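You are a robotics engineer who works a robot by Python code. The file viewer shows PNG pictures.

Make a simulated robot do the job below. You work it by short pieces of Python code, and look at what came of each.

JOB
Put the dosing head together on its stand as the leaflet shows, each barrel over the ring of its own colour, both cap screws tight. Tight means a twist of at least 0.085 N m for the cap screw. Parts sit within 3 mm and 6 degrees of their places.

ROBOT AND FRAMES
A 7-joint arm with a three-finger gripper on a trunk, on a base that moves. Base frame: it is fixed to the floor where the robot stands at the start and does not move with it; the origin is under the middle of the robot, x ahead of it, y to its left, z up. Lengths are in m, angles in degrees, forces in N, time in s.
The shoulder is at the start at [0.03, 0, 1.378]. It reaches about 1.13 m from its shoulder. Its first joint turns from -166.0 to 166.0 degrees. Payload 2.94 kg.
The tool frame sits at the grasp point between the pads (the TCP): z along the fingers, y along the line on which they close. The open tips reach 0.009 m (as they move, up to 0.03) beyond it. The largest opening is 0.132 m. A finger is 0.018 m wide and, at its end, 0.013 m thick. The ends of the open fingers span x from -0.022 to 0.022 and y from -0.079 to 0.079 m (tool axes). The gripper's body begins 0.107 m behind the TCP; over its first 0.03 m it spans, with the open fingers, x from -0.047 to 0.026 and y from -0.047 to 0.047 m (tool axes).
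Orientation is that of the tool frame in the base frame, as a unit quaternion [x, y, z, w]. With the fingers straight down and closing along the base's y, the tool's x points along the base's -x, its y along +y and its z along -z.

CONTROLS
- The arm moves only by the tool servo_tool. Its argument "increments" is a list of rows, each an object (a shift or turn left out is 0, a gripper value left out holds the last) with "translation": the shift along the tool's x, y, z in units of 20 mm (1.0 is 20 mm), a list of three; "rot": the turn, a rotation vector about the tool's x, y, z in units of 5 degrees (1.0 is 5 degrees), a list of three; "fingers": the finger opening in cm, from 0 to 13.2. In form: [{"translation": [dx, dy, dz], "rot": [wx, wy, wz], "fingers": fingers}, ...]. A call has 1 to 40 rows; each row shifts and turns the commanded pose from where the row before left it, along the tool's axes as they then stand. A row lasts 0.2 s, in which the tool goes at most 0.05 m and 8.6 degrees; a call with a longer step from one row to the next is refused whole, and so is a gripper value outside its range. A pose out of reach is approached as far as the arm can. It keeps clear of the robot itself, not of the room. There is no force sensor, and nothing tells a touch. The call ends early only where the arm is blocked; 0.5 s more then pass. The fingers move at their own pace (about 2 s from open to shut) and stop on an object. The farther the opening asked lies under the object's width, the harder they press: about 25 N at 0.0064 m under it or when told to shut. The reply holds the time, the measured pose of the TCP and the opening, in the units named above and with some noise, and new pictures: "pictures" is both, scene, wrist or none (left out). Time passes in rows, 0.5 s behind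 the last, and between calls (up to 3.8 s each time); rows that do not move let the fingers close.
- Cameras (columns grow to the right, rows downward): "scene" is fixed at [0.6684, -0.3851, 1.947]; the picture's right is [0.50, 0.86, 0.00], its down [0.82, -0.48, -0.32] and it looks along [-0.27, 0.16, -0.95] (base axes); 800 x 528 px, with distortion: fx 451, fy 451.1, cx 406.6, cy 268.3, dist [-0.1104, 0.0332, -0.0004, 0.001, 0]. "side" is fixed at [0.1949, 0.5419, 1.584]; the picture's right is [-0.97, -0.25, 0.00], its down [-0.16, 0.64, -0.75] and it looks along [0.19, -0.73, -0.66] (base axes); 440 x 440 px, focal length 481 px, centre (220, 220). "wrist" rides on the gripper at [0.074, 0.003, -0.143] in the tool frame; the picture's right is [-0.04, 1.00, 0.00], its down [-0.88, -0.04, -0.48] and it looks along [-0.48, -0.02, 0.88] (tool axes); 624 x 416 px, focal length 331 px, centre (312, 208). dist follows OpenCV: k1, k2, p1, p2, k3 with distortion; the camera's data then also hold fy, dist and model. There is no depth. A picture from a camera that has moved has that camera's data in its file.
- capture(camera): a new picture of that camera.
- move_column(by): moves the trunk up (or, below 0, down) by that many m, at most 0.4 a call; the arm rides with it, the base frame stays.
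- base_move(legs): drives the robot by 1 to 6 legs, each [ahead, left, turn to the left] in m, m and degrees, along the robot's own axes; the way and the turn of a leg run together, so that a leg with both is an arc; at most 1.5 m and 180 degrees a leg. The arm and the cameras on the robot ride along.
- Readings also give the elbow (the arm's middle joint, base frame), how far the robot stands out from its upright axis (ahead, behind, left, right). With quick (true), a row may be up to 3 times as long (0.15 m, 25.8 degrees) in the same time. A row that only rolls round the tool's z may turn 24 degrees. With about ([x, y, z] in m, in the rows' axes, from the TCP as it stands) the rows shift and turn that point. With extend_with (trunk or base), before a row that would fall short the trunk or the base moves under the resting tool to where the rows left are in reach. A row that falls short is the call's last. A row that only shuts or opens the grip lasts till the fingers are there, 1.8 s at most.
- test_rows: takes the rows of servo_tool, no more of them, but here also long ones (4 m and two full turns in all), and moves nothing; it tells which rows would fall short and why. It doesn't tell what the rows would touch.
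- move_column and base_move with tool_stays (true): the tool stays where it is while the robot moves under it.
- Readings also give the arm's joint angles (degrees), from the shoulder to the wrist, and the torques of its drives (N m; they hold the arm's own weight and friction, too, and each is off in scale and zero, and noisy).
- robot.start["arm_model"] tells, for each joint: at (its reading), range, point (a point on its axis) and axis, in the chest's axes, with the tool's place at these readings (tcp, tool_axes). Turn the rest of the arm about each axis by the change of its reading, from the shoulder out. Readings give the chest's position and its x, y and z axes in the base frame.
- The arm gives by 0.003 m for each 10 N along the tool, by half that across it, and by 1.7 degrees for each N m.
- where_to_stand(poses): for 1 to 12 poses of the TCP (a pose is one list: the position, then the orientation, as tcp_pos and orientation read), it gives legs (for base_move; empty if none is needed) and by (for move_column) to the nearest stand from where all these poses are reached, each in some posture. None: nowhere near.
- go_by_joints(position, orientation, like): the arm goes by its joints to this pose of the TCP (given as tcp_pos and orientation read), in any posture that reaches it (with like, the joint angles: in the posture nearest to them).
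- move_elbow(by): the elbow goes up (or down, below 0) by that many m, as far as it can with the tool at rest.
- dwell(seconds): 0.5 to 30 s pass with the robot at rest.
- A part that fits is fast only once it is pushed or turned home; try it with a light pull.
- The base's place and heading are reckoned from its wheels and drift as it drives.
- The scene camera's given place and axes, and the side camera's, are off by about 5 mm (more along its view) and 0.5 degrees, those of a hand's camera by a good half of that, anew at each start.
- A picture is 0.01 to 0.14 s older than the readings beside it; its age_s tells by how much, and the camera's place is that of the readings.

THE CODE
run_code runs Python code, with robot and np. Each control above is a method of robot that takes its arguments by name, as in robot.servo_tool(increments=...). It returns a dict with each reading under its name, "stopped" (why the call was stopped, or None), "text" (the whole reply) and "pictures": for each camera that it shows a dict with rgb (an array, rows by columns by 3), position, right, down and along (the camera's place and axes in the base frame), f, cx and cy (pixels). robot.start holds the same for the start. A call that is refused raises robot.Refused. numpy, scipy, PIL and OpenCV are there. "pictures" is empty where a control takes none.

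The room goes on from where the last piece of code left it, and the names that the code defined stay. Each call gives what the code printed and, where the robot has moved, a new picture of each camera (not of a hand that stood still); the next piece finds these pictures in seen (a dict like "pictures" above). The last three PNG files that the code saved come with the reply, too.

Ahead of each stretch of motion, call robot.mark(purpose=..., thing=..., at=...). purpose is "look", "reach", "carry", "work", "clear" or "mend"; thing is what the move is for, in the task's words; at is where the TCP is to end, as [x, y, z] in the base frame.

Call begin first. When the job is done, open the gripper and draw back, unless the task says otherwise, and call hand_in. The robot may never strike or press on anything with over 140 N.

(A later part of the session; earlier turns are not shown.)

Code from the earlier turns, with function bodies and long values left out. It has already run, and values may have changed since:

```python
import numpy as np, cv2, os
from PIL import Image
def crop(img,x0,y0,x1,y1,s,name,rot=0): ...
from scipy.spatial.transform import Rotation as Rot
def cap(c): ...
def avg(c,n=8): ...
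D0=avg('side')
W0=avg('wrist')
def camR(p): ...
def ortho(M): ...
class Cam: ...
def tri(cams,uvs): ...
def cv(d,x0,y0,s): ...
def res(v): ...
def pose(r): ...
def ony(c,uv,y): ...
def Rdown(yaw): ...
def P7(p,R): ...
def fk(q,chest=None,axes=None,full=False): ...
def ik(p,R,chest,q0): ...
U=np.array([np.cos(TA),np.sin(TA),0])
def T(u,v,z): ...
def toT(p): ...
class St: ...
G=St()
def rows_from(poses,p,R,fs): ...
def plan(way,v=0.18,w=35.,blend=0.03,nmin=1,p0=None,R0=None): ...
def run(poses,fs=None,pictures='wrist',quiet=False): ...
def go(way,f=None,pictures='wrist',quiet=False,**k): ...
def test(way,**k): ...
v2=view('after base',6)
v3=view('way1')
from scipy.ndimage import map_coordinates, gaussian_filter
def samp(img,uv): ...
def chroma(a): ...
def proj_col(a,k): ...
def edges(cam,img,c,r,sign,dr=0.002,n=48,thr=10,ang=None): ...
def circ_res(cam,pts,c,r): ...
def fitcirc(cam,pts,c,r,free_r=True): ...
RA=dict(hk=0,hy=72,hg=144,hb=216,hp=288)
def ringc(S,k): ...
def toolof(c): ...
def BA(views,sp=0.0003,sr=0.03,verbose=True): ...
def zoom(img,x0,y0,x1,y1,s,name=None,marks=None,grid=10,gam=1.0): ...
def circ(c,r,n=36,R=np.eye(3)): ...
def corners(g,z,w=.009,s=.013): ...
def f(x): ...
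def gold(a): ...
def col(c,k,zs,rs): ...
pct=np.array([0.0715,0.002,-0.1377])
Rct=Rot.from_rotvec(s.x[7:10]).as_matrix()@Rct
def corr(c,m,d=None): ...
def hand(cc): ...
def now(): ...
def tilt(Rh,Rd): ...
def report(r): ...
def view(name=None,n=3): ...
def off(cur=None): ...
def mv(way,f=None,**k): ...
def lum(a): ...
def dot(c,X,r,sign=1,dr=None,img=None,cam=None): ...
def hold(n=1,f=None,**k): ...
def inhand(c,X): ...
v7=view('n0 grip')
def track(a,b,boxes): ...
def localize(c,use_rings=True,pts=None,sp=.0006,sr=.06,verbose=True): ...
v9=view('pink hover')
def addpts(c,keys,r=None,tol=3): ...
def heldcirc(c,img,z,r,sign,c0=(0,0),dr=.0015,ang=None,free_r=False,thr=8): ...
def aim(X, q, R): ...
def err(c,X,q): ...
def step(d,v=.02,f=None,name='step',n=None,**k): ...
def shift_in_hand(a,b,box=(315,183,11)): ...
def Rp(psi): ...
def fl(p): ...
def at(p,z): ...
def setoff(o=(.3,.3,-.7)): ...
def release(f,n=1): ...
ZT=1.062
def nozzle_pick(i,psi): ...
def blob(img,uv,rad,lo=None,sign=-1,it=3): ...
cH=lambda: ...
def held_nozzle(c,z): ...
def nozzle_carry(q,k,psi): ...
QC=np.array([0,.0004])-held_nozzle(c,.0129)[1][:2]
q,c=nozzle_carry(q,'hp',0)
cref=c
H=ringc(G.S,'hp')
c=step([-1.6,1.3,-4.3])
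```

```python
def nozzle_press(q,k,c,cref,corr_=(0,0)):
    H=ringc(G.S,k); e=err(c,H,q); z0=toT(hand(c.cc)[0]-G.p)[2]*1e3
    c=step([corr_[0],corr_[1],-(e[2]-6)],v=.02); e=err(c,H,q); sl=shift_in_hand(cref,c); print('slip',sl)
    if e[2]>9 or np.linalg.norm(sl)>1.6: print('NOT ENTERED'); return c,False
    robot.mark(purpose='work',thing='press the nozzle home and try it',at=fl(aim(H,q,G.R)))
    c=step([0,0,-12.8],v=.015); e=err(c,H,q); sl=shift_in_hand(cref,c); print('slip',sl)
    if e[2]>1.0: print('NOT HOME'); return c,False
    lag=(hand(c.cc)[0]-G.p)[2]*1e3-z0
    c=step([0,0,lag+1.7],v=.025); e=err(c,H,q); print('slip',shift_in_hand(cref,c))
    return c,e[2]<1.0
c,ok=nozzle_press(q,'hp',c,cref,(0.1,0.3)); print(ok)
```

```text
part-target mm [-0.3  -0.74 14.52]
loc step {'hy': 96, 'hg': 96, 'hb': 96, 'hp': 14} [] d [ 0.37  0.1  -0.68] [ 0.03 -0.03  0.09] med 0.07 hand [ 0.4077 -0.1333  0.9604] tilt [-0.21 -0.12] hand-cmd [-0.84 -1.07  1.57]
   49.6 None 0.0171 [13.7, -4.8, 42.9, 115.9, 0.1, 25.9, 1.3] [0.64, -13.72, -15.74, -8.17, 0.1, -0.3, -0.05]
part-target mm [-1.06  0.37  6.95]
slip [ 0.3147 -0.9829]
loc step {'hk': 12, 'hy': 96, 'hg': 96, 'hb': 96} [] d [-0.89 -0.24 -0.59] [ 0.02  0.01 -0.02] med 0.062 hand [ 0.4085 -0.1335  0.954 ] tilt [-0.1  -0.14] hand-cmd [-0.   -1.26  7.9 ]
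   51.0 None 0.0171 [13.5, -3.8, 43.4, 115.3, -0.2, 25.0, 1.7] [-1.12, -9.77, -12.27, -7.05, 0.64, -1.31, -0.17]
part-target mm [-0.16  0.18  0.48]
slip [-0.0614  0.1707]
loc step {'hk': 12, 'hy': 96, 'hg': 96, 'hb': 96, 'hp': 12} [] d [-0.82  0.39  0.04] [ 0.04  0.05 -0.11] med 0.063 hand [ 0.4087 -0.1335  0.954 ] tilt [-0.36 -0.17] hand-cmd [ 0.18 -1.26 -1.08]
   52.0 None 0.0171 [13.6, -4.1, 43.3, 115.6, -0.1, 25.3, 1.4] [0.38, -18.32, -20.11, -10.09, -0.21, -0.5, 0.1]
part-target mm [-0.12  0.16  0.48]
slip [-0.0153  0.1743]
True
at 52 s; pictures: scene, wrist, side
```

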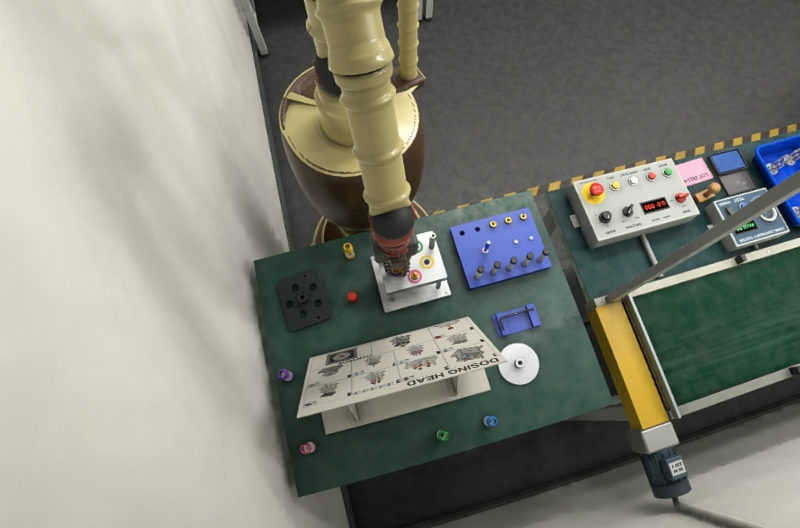

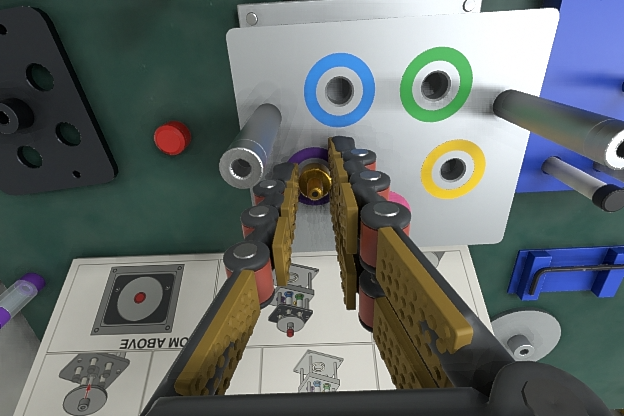

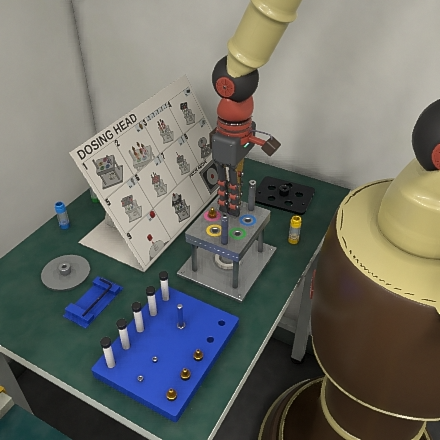

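```python
def nozzle_align(q,k,c):
    H=ringc(G.S,k); e=err(c,H,q)
    dv=-e[1]+np.clip(toT(c.d[:3])[1]*1e3,-.5,.5)
    c=step([-e[0]*.8,dv,-(e[2]-14.5)]); e=err(c,H,q); return c,e
robot.mark(purpose='clear',thing='nozzle',at=fl(at(G.p,ZT)))
release(2.6)
q=nozzle_pick(2,-40)
a=zoom(G.cgrip.rgb,270,125,365,235,7,gam=.7)
q,c=nozzle_carry(q,'hb',-40); cref=c
c,e=nozzle_align(q,'hb',c)
Image.fromarray(np.hstack([a,zoom(c.rgb,270,125,365,235,7,gam=.7)])).save('a.png')
```

```text
loc n2 hover {} [] d [0. 0. 0.] [0. 0. 0.] med None hand [0.3193 0.1572 0.8672] tilt [ 0.08 -0.01] hand-cmd [-1.57 -1.99  0.56]
part-target mm [-1.85 -0.99 13.96]
loc n2 grip {} ['n3', 'n4'] d [ 0.95  0.22 -0.72] [-0.   -0.01 -0.  ] med 0.12 hand [0.3215 0.1592 0.8511] tilt [-0.33 -0.2 ] hand-cmd [-1.18 -0.96 -1.53]
gap 0.0172 tip z in hand 0.010611551355905302 (array([-0.0005,  0.0003,  0.0106]), np.float64(0.0017887983018779927), np.float64(0.3725284492356948))
loc hover hb {'hk': 46, 'hy': 96, 'hg': 96, 'hb': 31, 'hp': 18} [] d [ 1.23 -0.51 -0.86] [ 0.    0.01 -0.  ] med 0.051 hand [ 0.365  -0.121   0.9716] tilt [-0.16  0.13] hand-cmd [-0.12 -1.52  1.15]
dot [315.294  194.2205] q [-0.0004  0.0004  0.0301]
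part-target mm [ 0.55 -1.69 19.35]
part-target mm [ 0.55 -1.69 19.35]
loc step {'hk': 42, 'hy': 96, 'hg': 96, 'hb': 27, 'hp': 23} [] d [0.61 2.24 0.1 ] [ 0.05  0.01 -0.05] med 0.054 hand [ 0.3637 -0.1196  0.9663] tilt [-0.15  0.06] hand-cmd [-0.96 -1.34  0.62]
   66.0 None 0.0172 [11.1, -10.6, 43.1, 122.5, 0.2, 24.9, 43.8] [-0.21, -12.03, -15.84, -8.15, 0.1, -0.07, -0.03]
part-target mm [-0.72 -0.36 13.97]
at 66 s; pictures: scene, wrist, side, a.png
```

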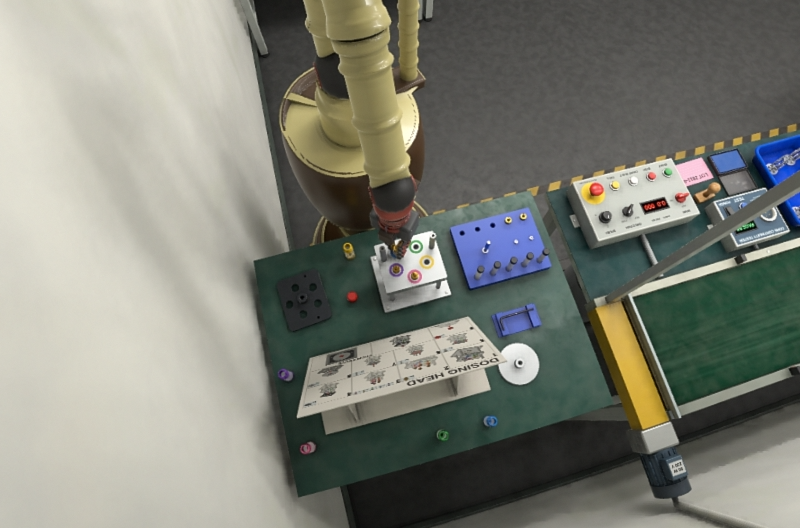

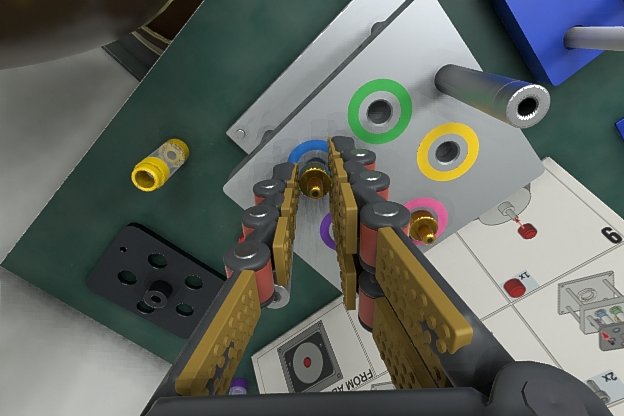

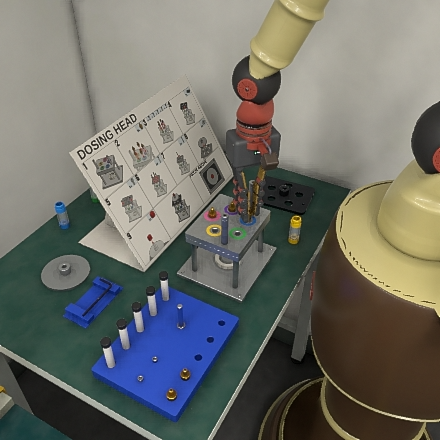

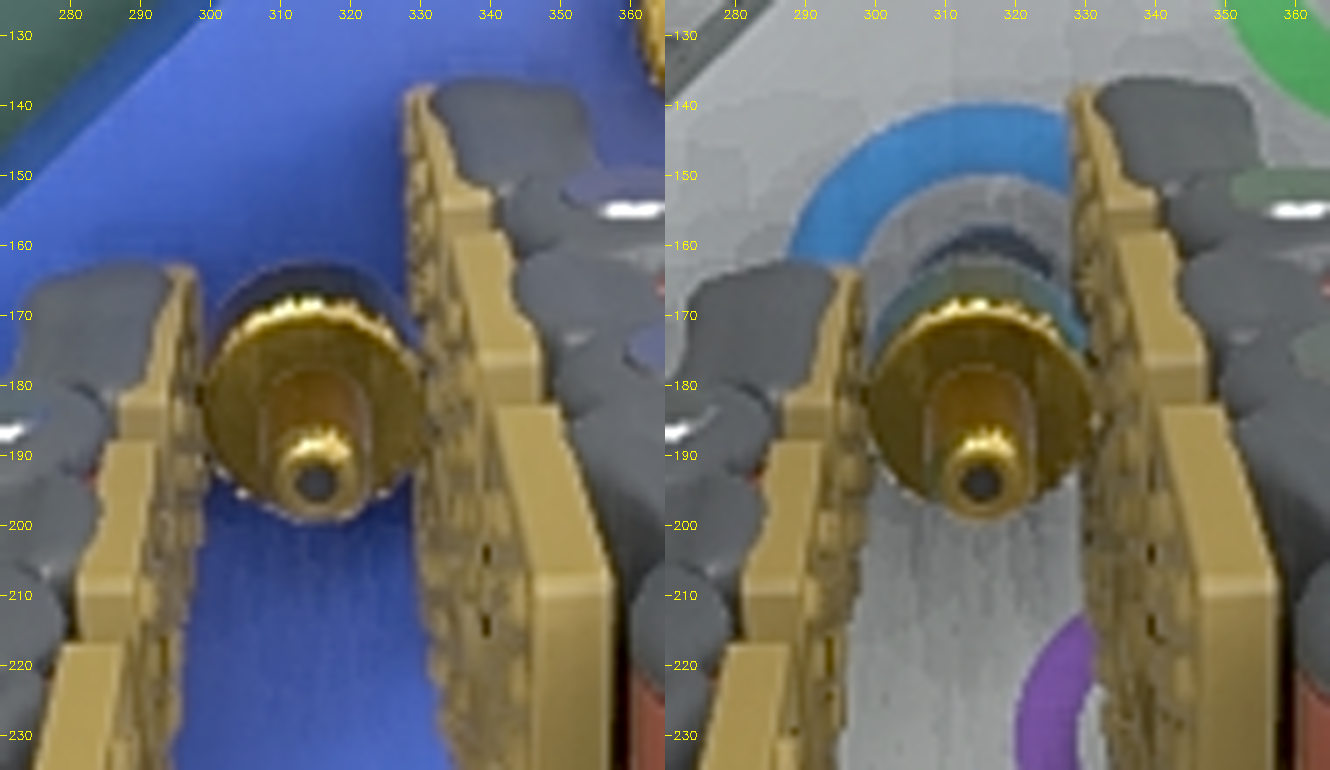

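```python
c,ok=nozzle_press(q,'hb',c,cref,(0.6,0.2)); print(ok)
zoom(c.rgb,270,125,470,265,6,'a.png',gam=.7)
```

```text
part-target mm [-0.72 -0.36 13.97]
loc step {'hk': 40, 'hy': 96, 'hg': 96, 'hb': 26, 'hp': 24} [] d [0.21 1.81 0.01] [ 0.04  0.04 -0.04] med 0.053 hand [ 0.3648 -0.1194  0.9603] tilt [-0.18  0.11] hand-cmd [-0.43 -1.32  2.63]
   66.9 None 0.0168 [11.1, -9.8, 43.6, 122.0, 0.3, 24.3, 43.7] [0.2, -11.19, -14.65, -7.86, -0.05, -0.58, -0.01]
part-target mm [ 0.39 -0.11  8.01]
slip [-0.0058  0.4765]
loc step {'hk': 41, 'hy': 96, 'hg': 92, 'hb': 26, 'hp': 25} [] d [ 0.29  1.13 -0.54] [ 0.07  0.01 -0.01] med 0.058 hand [ 0.3647 -0.1191  0.9525] tilt [-0.24 -0.04] hand-cmd [-0.51 -1.07  7.66]
   68.1 None 0.0168 [10.9, -8.7, 44.3, 121.3, -0.1, 23.2, 44.1] [0.45, -8.54, -10.97, -7.03, -0.12, -1.56, 0.13]
part-target mm [0.28 0.07 0.24]
slip [ 0.0038 -0.0186]
loc step {'hk': 41, 'hy': 96, 'hg': 94, 'hb': 27, 'hp': 25} [] d [-0.49  0.55 -0.02] [ 0.12  0.04 -0.05] med 0.066 hand [ 0.3648 -0.1192  0.9524] tilt [-0.32  0.06] hand-cmd [-0.47 -1.16 -1.22]
   69.0 None 0.0168 [11.1, -9.1, 44.2, 121.7, 0.2, 23.2, 43.8] [0.88, -15.68, -18.51, -9.33, 0.11, -0.47, -0.03]
part-target mm [0.28 0.02 0.09]
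slip [ 0.0804 -0.1253]
True
at 69 s; pictures: scene, wrist, side, a.png
```

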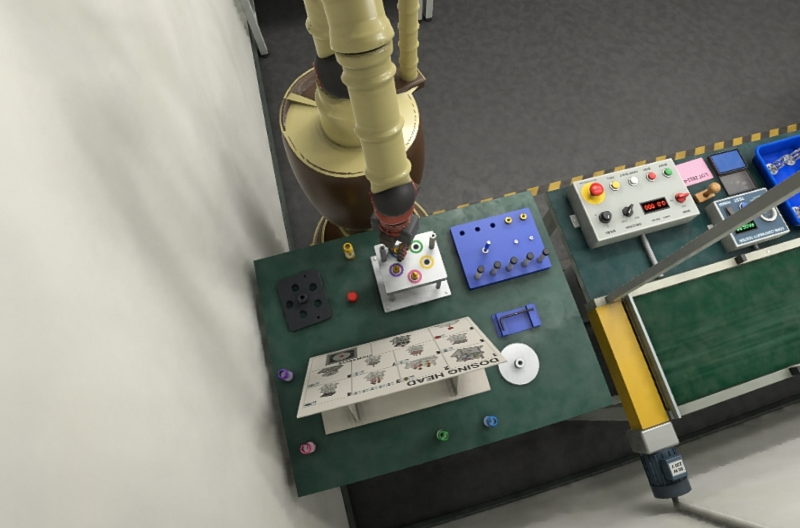

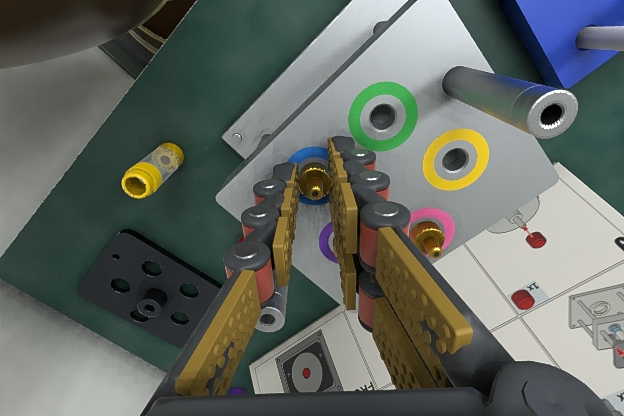

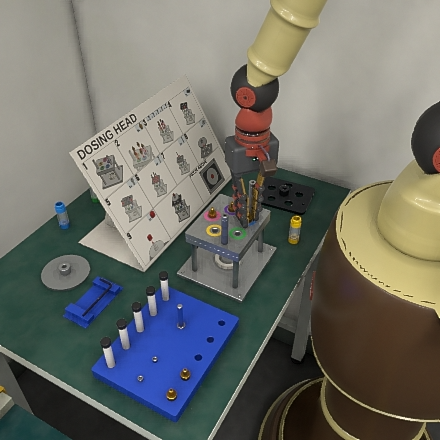

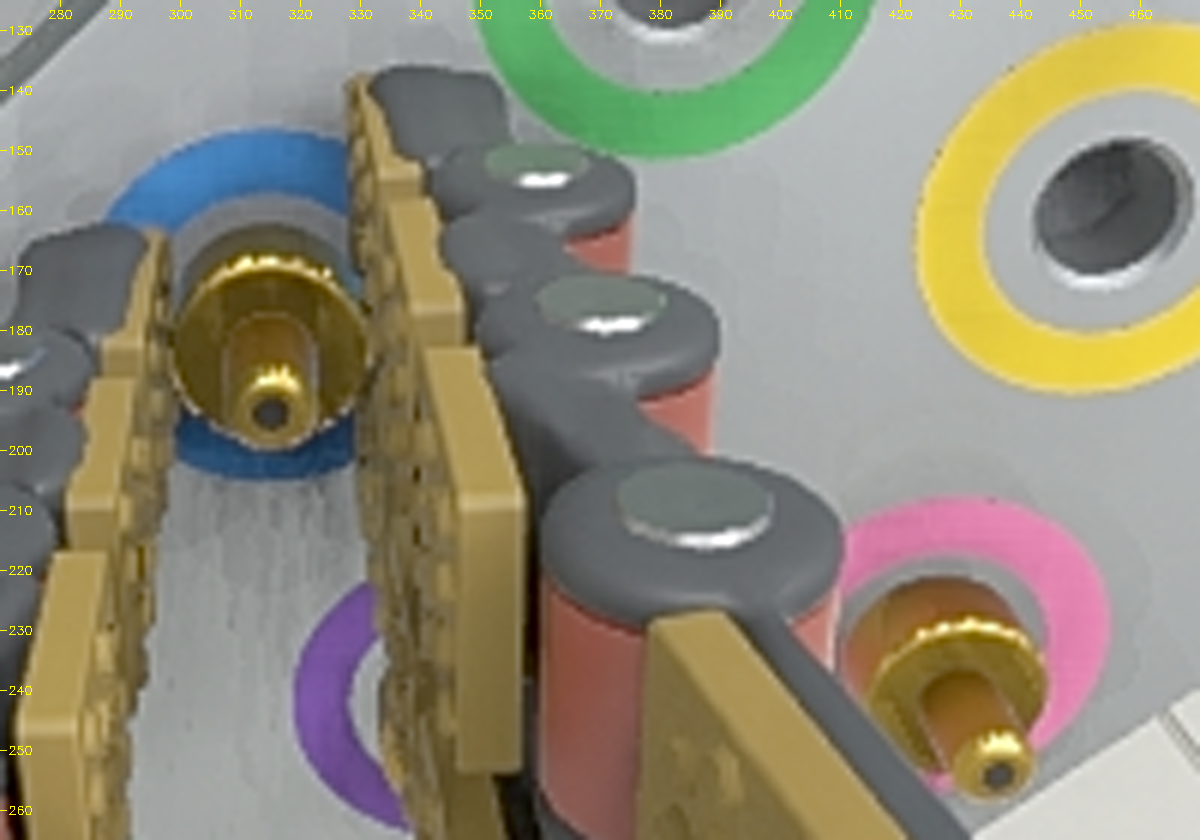

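```python
def onaxis(cam,uv,P_):
    d=cam.ray(uv); a=np.array(P_)[:2]-cam.pos[:2]; t=a@d[:2]/(d[:2]@d[:2]); X=cam.pos+d*t
    return X[2],np.linalg.norm(X[:2]-P_[:2])
def ndot(c,X,win=4):
    img=gold(c.f32); g=c.cc.proj(X); sc=.165/np.linalg.norm(X-c.cc.pos)
    if not(10<g[0]<614 and 10<g[1]<390): return None
    sm=gaussian_filter(img,1.3*sc); x0,y0=int(g[0]),int(g[1]); an=np.arange(12)*np.pi/6; ring=np.stack([np.cos(an),np.sin(an)],-1)*4*sc
    best=min([(sm[y,x]-np.percentile(samp(img,ring+[x+.5,y+.5]),20),x,y) for y in range(y0-win,y0+win+1) for x in range(x0-win,x0+win+1)])
    if best[0]>-20: return None
    return blob(img,(best[1]+.5,best[2]+.5),4.3*sc)
def nheights(c):
    for k in RA:
        H=ringc(G.S,k); uv=ndot(c,H+[0,0,.0195],3)
        if uv is not None: z,m=onaxis(c.cc,uv,H); print(k,np.round(uv,1),'tip height',round((z-H[2])*1e3,2),'miss',round(m*1e3,2))
nheights(c)
def addtray(c,skip=()):
    for k in ['n0','n1','n2','n3','n4']:
        if k in G.gone or k in skip: continue
        uv=ndot(c,at(G.L[k],.8405)-U*.0003)
        if uv is not None: c.pts[k]=uv+(c.cc.proj(at(G.L[k],.8405))-c.cc.proj(at(G.L[k],.8405)+[0,0,.0006]))
    addpts(c,[k for k in('s0','s1') if k not in G.gone],tol=4)
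G.L['n4']=at(T(.3209,.2463,0),.8406); G.L['n3'][2]=.8406
def nozzle_pick(i,psi):
    N=at(G.L['n%d'%i],.8405); Rg=Rp(psi); qT=np.array([0,.0004,.0127])
    robot.mark(purpose='reach',thing='nozzle',at=fl(aim(N,qT,Rg)))
    setoff((1.2,1.2,-.3)); p=G.p-G.op
    mv([(at(p,ZT),None),(at(N,ZT),Rg),(aim(N+[0,0,.014],qT,Rg),None)],v=.22,w=42,blend=.05,quiet=True)
    c=view('n%d hover'%i); addtray(c); localize(c,use_rings=False); e=err(c,N,qT)
    p=hand(c.cc)[0]; d=aim(N,qT,hand(c.cc)[1])-p; d[:2]*=.8
    go([(G.p+d,None)],v=.05,quiet=True,pictures='none')
    r=hold(1,0.0,quiet=True); c=view('n%d grip'%i); addtray(c,['n%d'%i]); localize(c,use_rings=False)
    z=hand(c.cc)[0][2]-.8405
    print('gap',r['finger_gap'],'tip z in hand',z,'read',pose(r)[0][2]-.8405,held_nozzle(c,z))
    G.gone.add('n%d'%i); G.cgrip=c
    return np.array([0,.0004,z+.0195])
def nozzle_carry(q,k,psi):
    H=ringc(G.S,k); Rg=Rp(psi)
    robot.mark(purpose='carry',thing='nozzle to the %s ring'%dict(hk='pink',hp='purple',hb='blue',hg='green',hy='yellow')[k],at=fl(aim(H,q,Rg)))
    q=np.r_[held_nozzle(G.cgrip,q[2]-.0195)[1][:2]+QC,q[2]]
    p=G.p.copy(); setoff((.2,1.2,-.8))
    ps=plan([(p+[0,0,.02],None)],v=.05)[:-1]
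    ps+=plan([(at(p,ZT),None),(at(aim(H,q,Rg),ZT)+G.op,G.oR@Rg),(aim(H+[0,0,.035],q,Rg)+G.op,None)],v=.2,w=40,blend=.045,p0=ps[-1][0],R0=ps[-1][1])
    ps+=plan([(aim(H+[0,0,.019],q,Rg)+G.op,None)],v=.04,p0=ps[-1][0],R0=ps[-1][1])
    run(ps,quiet=True); c=view('hover '+k); localize(c)
    uv,X=held_nozzle(c,q[2]-.0195); q=np.r_[X[:2]+QC,q[2]]; print('dot',uv,'q',q); err(c,H,q)
    return q,c
robot.mark(purpose='clear',thing='nozzle',at=fl(at(G.p,ZT)))
release(2.6)
q=nozzle_pick(3,-45)
a=zoom(G.cgrip.rgb,270,125,365,235,7,gam=.7)
q,c=nozzle_carry(q,'hy',-45); cref=c; nheights(c)
Image.fromarray(np.hstack([a,zoom(c.rgb,270,125,365,235,7,gam=.7)])).save('a.png')
```

```text
hk [436.7 255. ] tip height 21.34 miss 0.16
hb [315.2 194. ] tip height 21.21 miss 0.11
loc n3 hover {} ['n3', 'n4', 's1'] d [-0.36  0.96  0.02] [ 0.03 -0.    0.02] med 0.177 hand [0.3186 0.2013 0.8675] tilt [-0.02 -0.01] hand-cmd [-3.49 -2.05  0.58]
part-target mm [-2.29 -0.85 14.28]
loc n3 grip {} ['n4', 's1'] d [-0.43  0.26 -0.28] [0.02 0.01 0.05] med 0.205 hand [0.3211 0.203  0.8533] tilt [-0.02  0.1 ] hand-cmd [-2.76 -1.02  0.67]
gap 0.017 tip z in hand 0.01278342092507223 read 0.012599999999999945 (array([315.1559, 191.8494]), array([-0.0007,  0.0003,  0.0128]))
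loc hover hy {'hk': 28, 'hy': 34, 'hg': 92, 'hb': 72, 'hp': 33} [] d [-0.7   1.83  0.04] [ 0.08 -0.02 -0.06] med 0.058 hand [ 0.4097 -0.0576  0.9724] tilt [-0.03  0.07] hand-cmd [ 0.66 -1.05 -0.26]
dot [315.1238 191.8492] q [-0.0002  0.0004  0.0323]
part-target mm [ 0.83  0.18 17.95]
hb [183.  203.1] tip height 21.03 miss 0.04
at 81 s; pictures: scene, wrist, side, a.png
```

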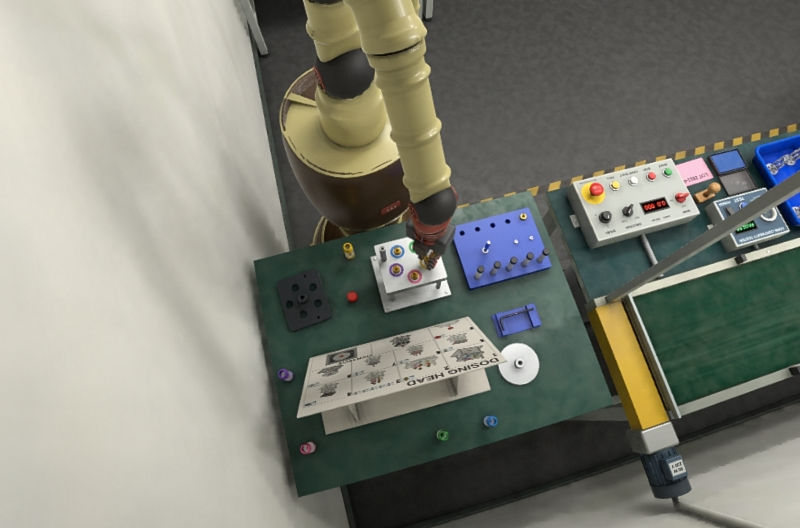

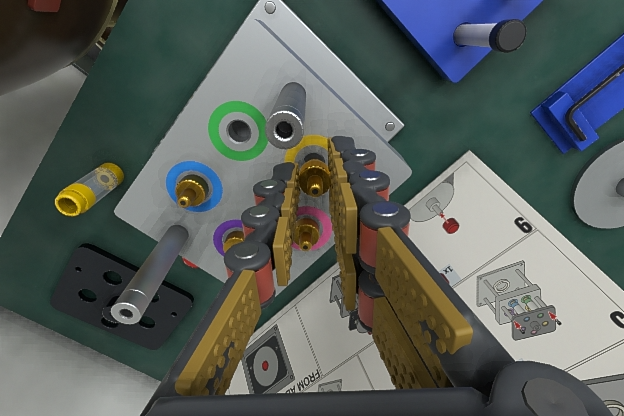

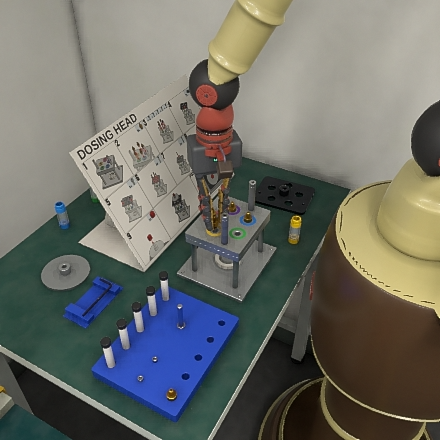

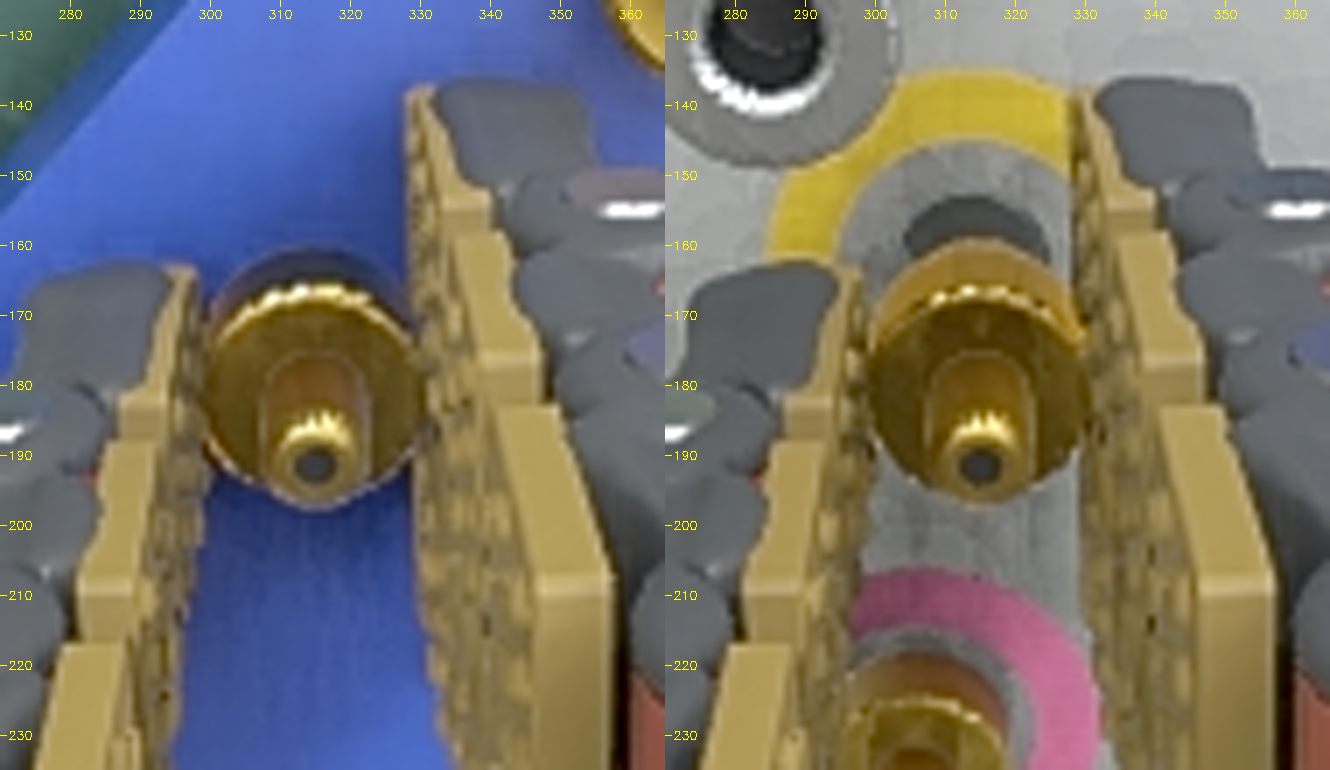

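```python
c,ok=nozzle_press(q,'hy',c,cref,(-0.5,-0.1)); print(ok); nheights(c)
```

```text
part-target mm [ 0.83  0.18 17.95]
loc step {'hk': 33, 'hy': 13, 'hg': 92, 'hb': 73, 'hp': 36} [] d [-0.38  0.66  0.34] [ 0.03 -0.02 -0.02] med 0.062 hand [ 0.4089 -0.0578  0.9622] tilt [-0.02  0.11] hand-cmd [ 0.31 -1.13  1.47]
   81.8 None 0.017 [2.2, -3.8, 41.3, 115.5, 0.0, 26.7, 57.8] [0.07, -14.19, -15.54, -7.71, 0.11, 0.17, 0.03]
part-target mm [-0.02  0.02  7.73]
slip [ 0.2738 -0.2801]
loc step {'hk': 30, 'hy': 10, 'hg': 91, 'hb': 71, 'hp': 33} [] d [0.21 0.82 0.04] [ 0.09 -0.03  0.05] med 0.067 hand [ 0.4089 -0.0578  0.9541] tilt [0.12 0.02] hand-cmd [ 0.29 -1.13  6.18]
   83.3 None 0.017 [2.1, -2.9, 41.9, 115.0, -0.1, 25.6, 57.9] [-0.57, -10.36, -11.83, -5.33, 0.46, -0.1, -0.11]
part-target mm [ 0.04 -0.03 -0.36]
slip [ 0.23   -0.1893]
loc step {'hk': 30, 'hy': 10, 'hg': 91, 'hb': 72, 'hp': 33} [] d [0.17 0.67 0.14] [ 0.13 -0.03  0.06] med 0.067 hand [ 0.4089 -0.0579  0.9541] tilt [0.09 0.09] hand-cmd [ 0.29 -1.2  -1.94]
   84.2 None 0.017 [2.2, -3.3, 41.9, 115.4, 0.0, 25.6, 57.8] [-1.24, -17.47, -18.47, -7.34, 0.53, 0.98, -0.1]
part-target mm [ 0.03 -0.06 -0.35]
slip [ 0.2625 -0.1927]
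True
hy [315.1 191.6] tip height 20.23 miss 0.17
hb [172.6 220.2] tip height 21.0 miss 0.0
at 84 s; pictures: scene, wrist, side
```

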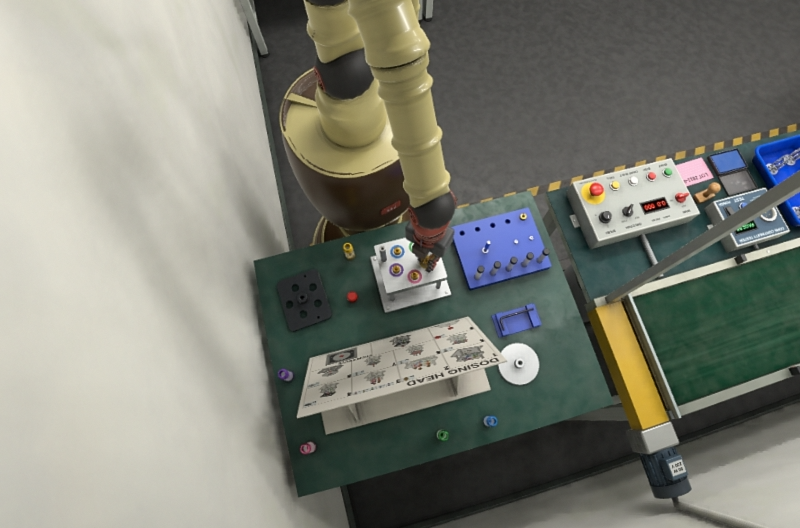

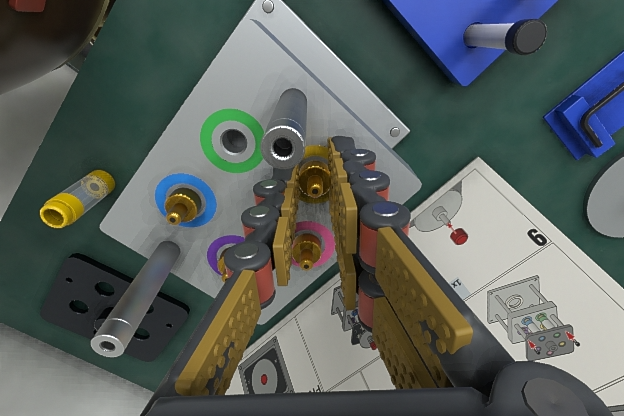

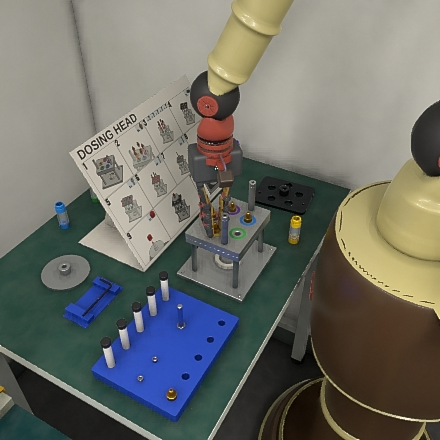

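```python
robot.mark(purpose='clear',thing='nozzle',at=fl(at(G.p,ZT)))
release(2.6)
G.views=G.views[:12]+[v for v in G.views[12:] if v.name!='step' or len(getattr(v,'rings',{}))>2]
def nozzle_pick2(i,psi,o):
    global setoff
    so=setoff; setoff=lambda *_: so(o)
    try: return nozzle_pick(i,psi)
    finally: setoff=so
q=nozzle_pick2(4,20,(2.8,1.4,-.5))
a=zoom(G.cgrip.rgb,270,125,365,235,7,gam=.7)
q,c=nozzle_carry(q,'hg',85); cref=c; nheights(c)
Image.fromarray(np.hstack([a,zoom(c.rgb,270,125,365,235,7,gam=.7)])).save('a.png')
```

```text
loc n4 hover {} ['n4', 's0', 's1'] d [-0.07 -1.02  0.21] [-0.02 -0.01  0.02] med 0.174 hand [0.3231 0.2462 0.8676] tilt [-0.05  0.01] hand-cmd [-0.74 -1.14  0.93]
part-target mm [ 2.05  0.27 14.43]
loc n4 grip {} ['s0'] d [-0.63 -1.72 -0.22] [-0.01  0.02 -0.02] med 0.058 hand [0.3218 0.2453 0.8516] tilt [ 0.02 -0.1 ] hand-cmd [-0.44 -1.81 -0.63]
gap 0.0166 tip z in hand 0.011141231977055188 read 0.01319999999999999 (array([315.1155, 192.7064]), array([-0.0004,  0.0003,  0.0111]))
loc hover hg {'hk': 74, 'hy': 47, 'hg': 14, 'hb': 66, 'hp': 72} [] d [ 0.98 -0.69 -0.09] [-0.02  0.08  0.02] med 0.089 hand [ 0.3653 -0.0718  0.9716] tilt [ 0.03 -0.1 ] hand-cmd [-0.03 -0.88  0.53]
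dot [315.0088 192.5281] q [0.0003 0.0003 0.0306]
part-target mm [ 0.23  0.16 18.73]
hk [172.9 153.4] tip height 20.71 miss 0.04
hb [302.4  87.3] tip height 20.98 miss 0.05
hp [202.8  68.6] tip height 21.26 miss 0.09
at 97 s; pictures: scene, wrist, side, a.png
```

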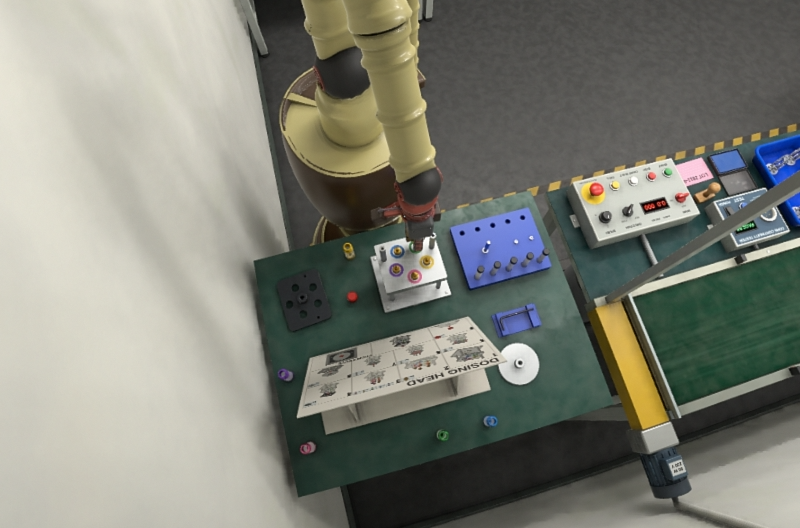

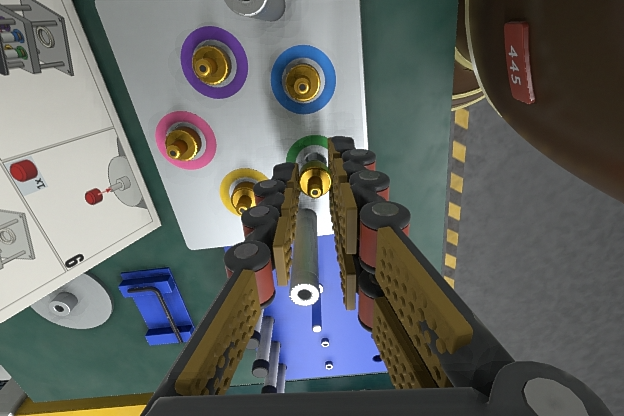

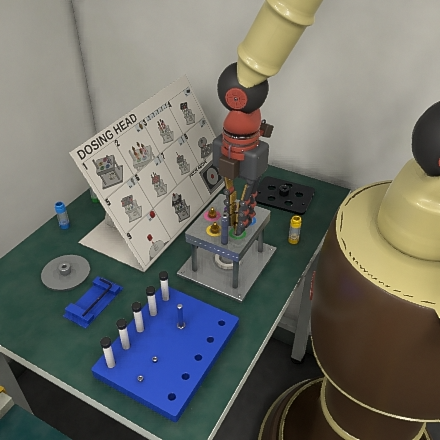

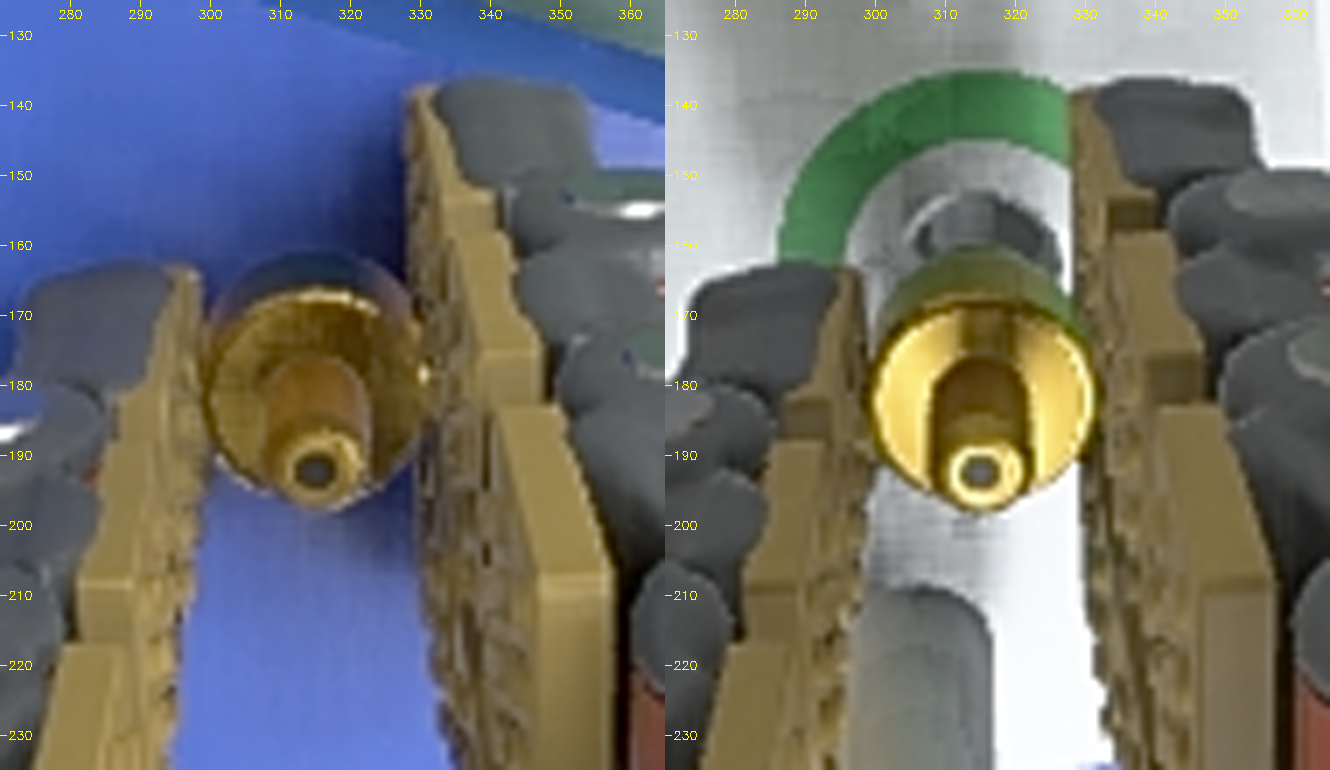

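```python
q=np.array([0,.0003,.0313])
c,ok=nozzle_press(q,'hg',c,cref,(-0.1,-0.1)); print(ok); nheights(c)
```

```text
part-target mm [ 0.29  0.41 18.07]
loc step {'hk': 71, 'hy': 42, 'hb': 67, 'hp': 70} [] d [ 0.91 -1.41 -0.25] [-0.01  0.1  -0.03] med 0.095 hand [ 0.365  -0.0724  0.9615] tilt [ 0.09 -0.13] hand-cmd [-0.21 -1.36  2.52]
   97.7 None 0.0166 [3.1, -8.9, 42.8, 121.5, 0.2, 24.4, -73.6] [0.11, -11.16, -14.28, -7.34, -0.02, -0.16, -0.01]
part-target mm [ 0.05 -0.19  7.99]
slip [-0.1412 -0.065 ]
loc step {'hk': 70, 'hy': 45, 'hb': 67, 'hp': 72} [] d [ 0.96 -1.14 -0.52] [0.02 0.05 0.02] med 0.094 hand [ 0.3653 -0.0722  0.9538] tilt [ 0.   -0.21] hand-cmd [ 0.03 -1.18  7.64]
   99.1 None 0.0166 [2.9, -7.8, 43.5, 120.8, -0.1, 23.4, -73.2] [-1.2, -7.55, -10.42, -6.72, 0.82, -1.77, -0.17]
part-target mm [ 0.23 -0.05  0.3 ]
slip [-0.2575 -0.049 ]
loc step {'hk': 69, 'hy': 44, 'hb': 66, 'hp': 71} [] d [ 1.7  -0.87 -0.07] [-0.03  0.13 -0.01] med 0.098 hand [ 0.3653 -0.0723  0.9537] tilt [-0.08 -0.1 ] hand-cmd [ 0.04 -1.26 -1.28]
   100.1 None 0.0166 [3.0, -8.1, 43.5, 121.1, 0.2, 23.4, -73.6] [0.45, -15.19, -18.11, -9.38, 0.15, -0.52, -0.05]
part-target mm [ 0.2  -0.07  0.19]
slip [-0.2376 -0.1025]
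True
hk [159.1 166.7] tip height 20.76 miss 0.07
hy [236.  227.8] tip height 20.87 miss 0.53
hg [315.1 192.8] tip height 21.37 miss 0.29
hb [301.5  94.8] tip height 20.86 miss 0.04
hp [190.6  74.4] tip height 21.27 miss 0.11
at 100 s; pictures: scene, wrist, side
```

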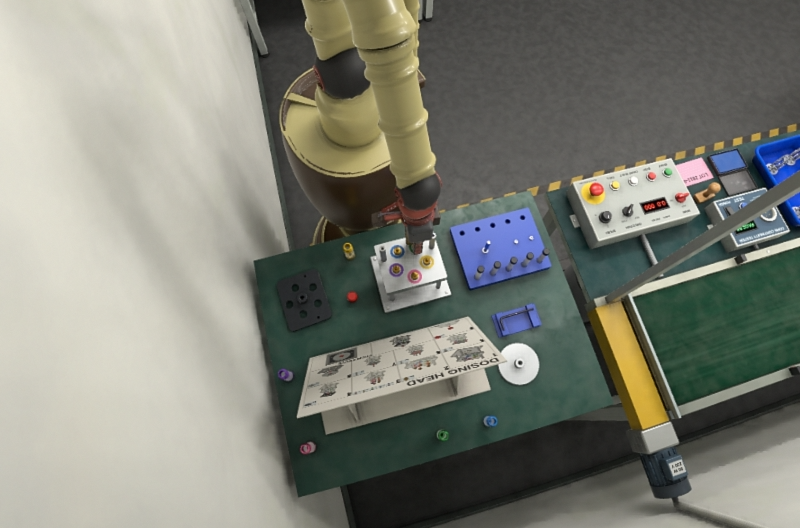

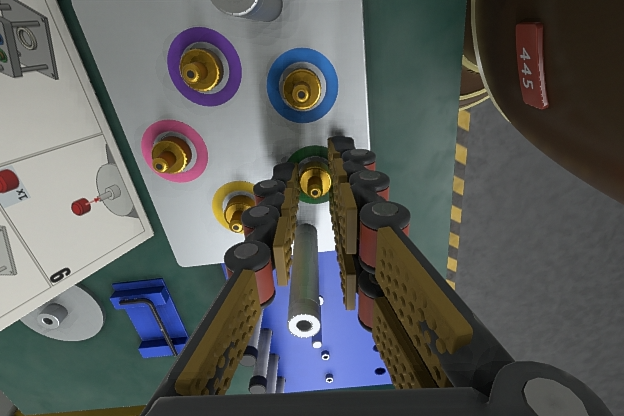

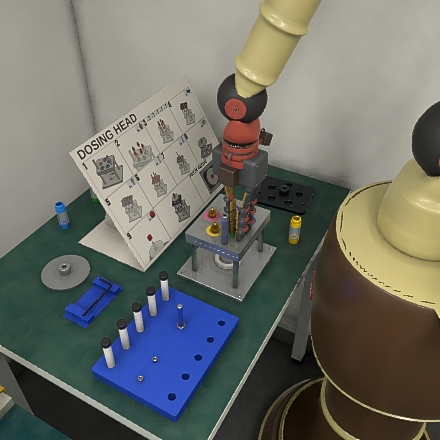

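```python
for i,v in enumerate(G.views): print(i,v.name,end='; ')
vb=[v for v in G.views if v.name=='hover hb'][0]; vy=[v for v in G.views if v.name=='hover hy'][0]; vp=[v for v in G.views if v.name=='hover hp'][0]
iy=G.views.index(vy); ib=G.views.index(vb)
vy2=G.views[iy+3]; vb2=G.views[ib+4]
a=zoom(v3.rgb,65,35,145,95,8);b=zoom(vb2.rgb,115,138,195,198,8);c_=zoom(vy2.rgb,35,165,115,225,8);d=zoom(vp.rgb,0,258,80,318,8)
Image.fromarray(np.vstack([np.hstack([a,b]),np.hstack([c_,d])])).save('a.png')
a=zoom(D0['rgb'],280,205,310,250,14);b=zoom(D0['rgb'],48,192,78,237,14);c_=zoom(D0['rgb'],220,130,250,175,14)
Image.fromarray(np.hstack([a,b,c_])).save('b.png')
a=zoom(v2.rgb,60,5,215,160,5,gam=.55);b=zoom(vb2.rgb,70,220,225,375,5,gam=.55)
Image.fromarray(np.hstack([a,b])).save('c.png')
```

```text
0 leaflet; 1 after base; 2 way1; 3 way2; 4 n0 hover; 5 n0 at; 6 n0 grip; 7 n0 out; 8 pink hover; 9 pink low; 10 pink low2; 11 dwell; 12 dwell; 13 step; 14 step; 15 step; 16 step; 17 step; 18 step; 19 n1 hover; 20 n1 grip; 21 hover hp; 22 step; 23 step; 24 step; 25 step; 26 n2 hover; 27 n2 grip; 28 hover hb; 29 step; 30 step; 31 step; 32 step; 33 n3 hover; 34 n3 grip; 35 hover hy; 36 step; 37 step; 38 step; 39 n4 hover; 40 n4 grip; 41 hover hg; 42 step; 43 step; 44 step;
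at 100 s; pictures: a.png, b.png, c.png
```

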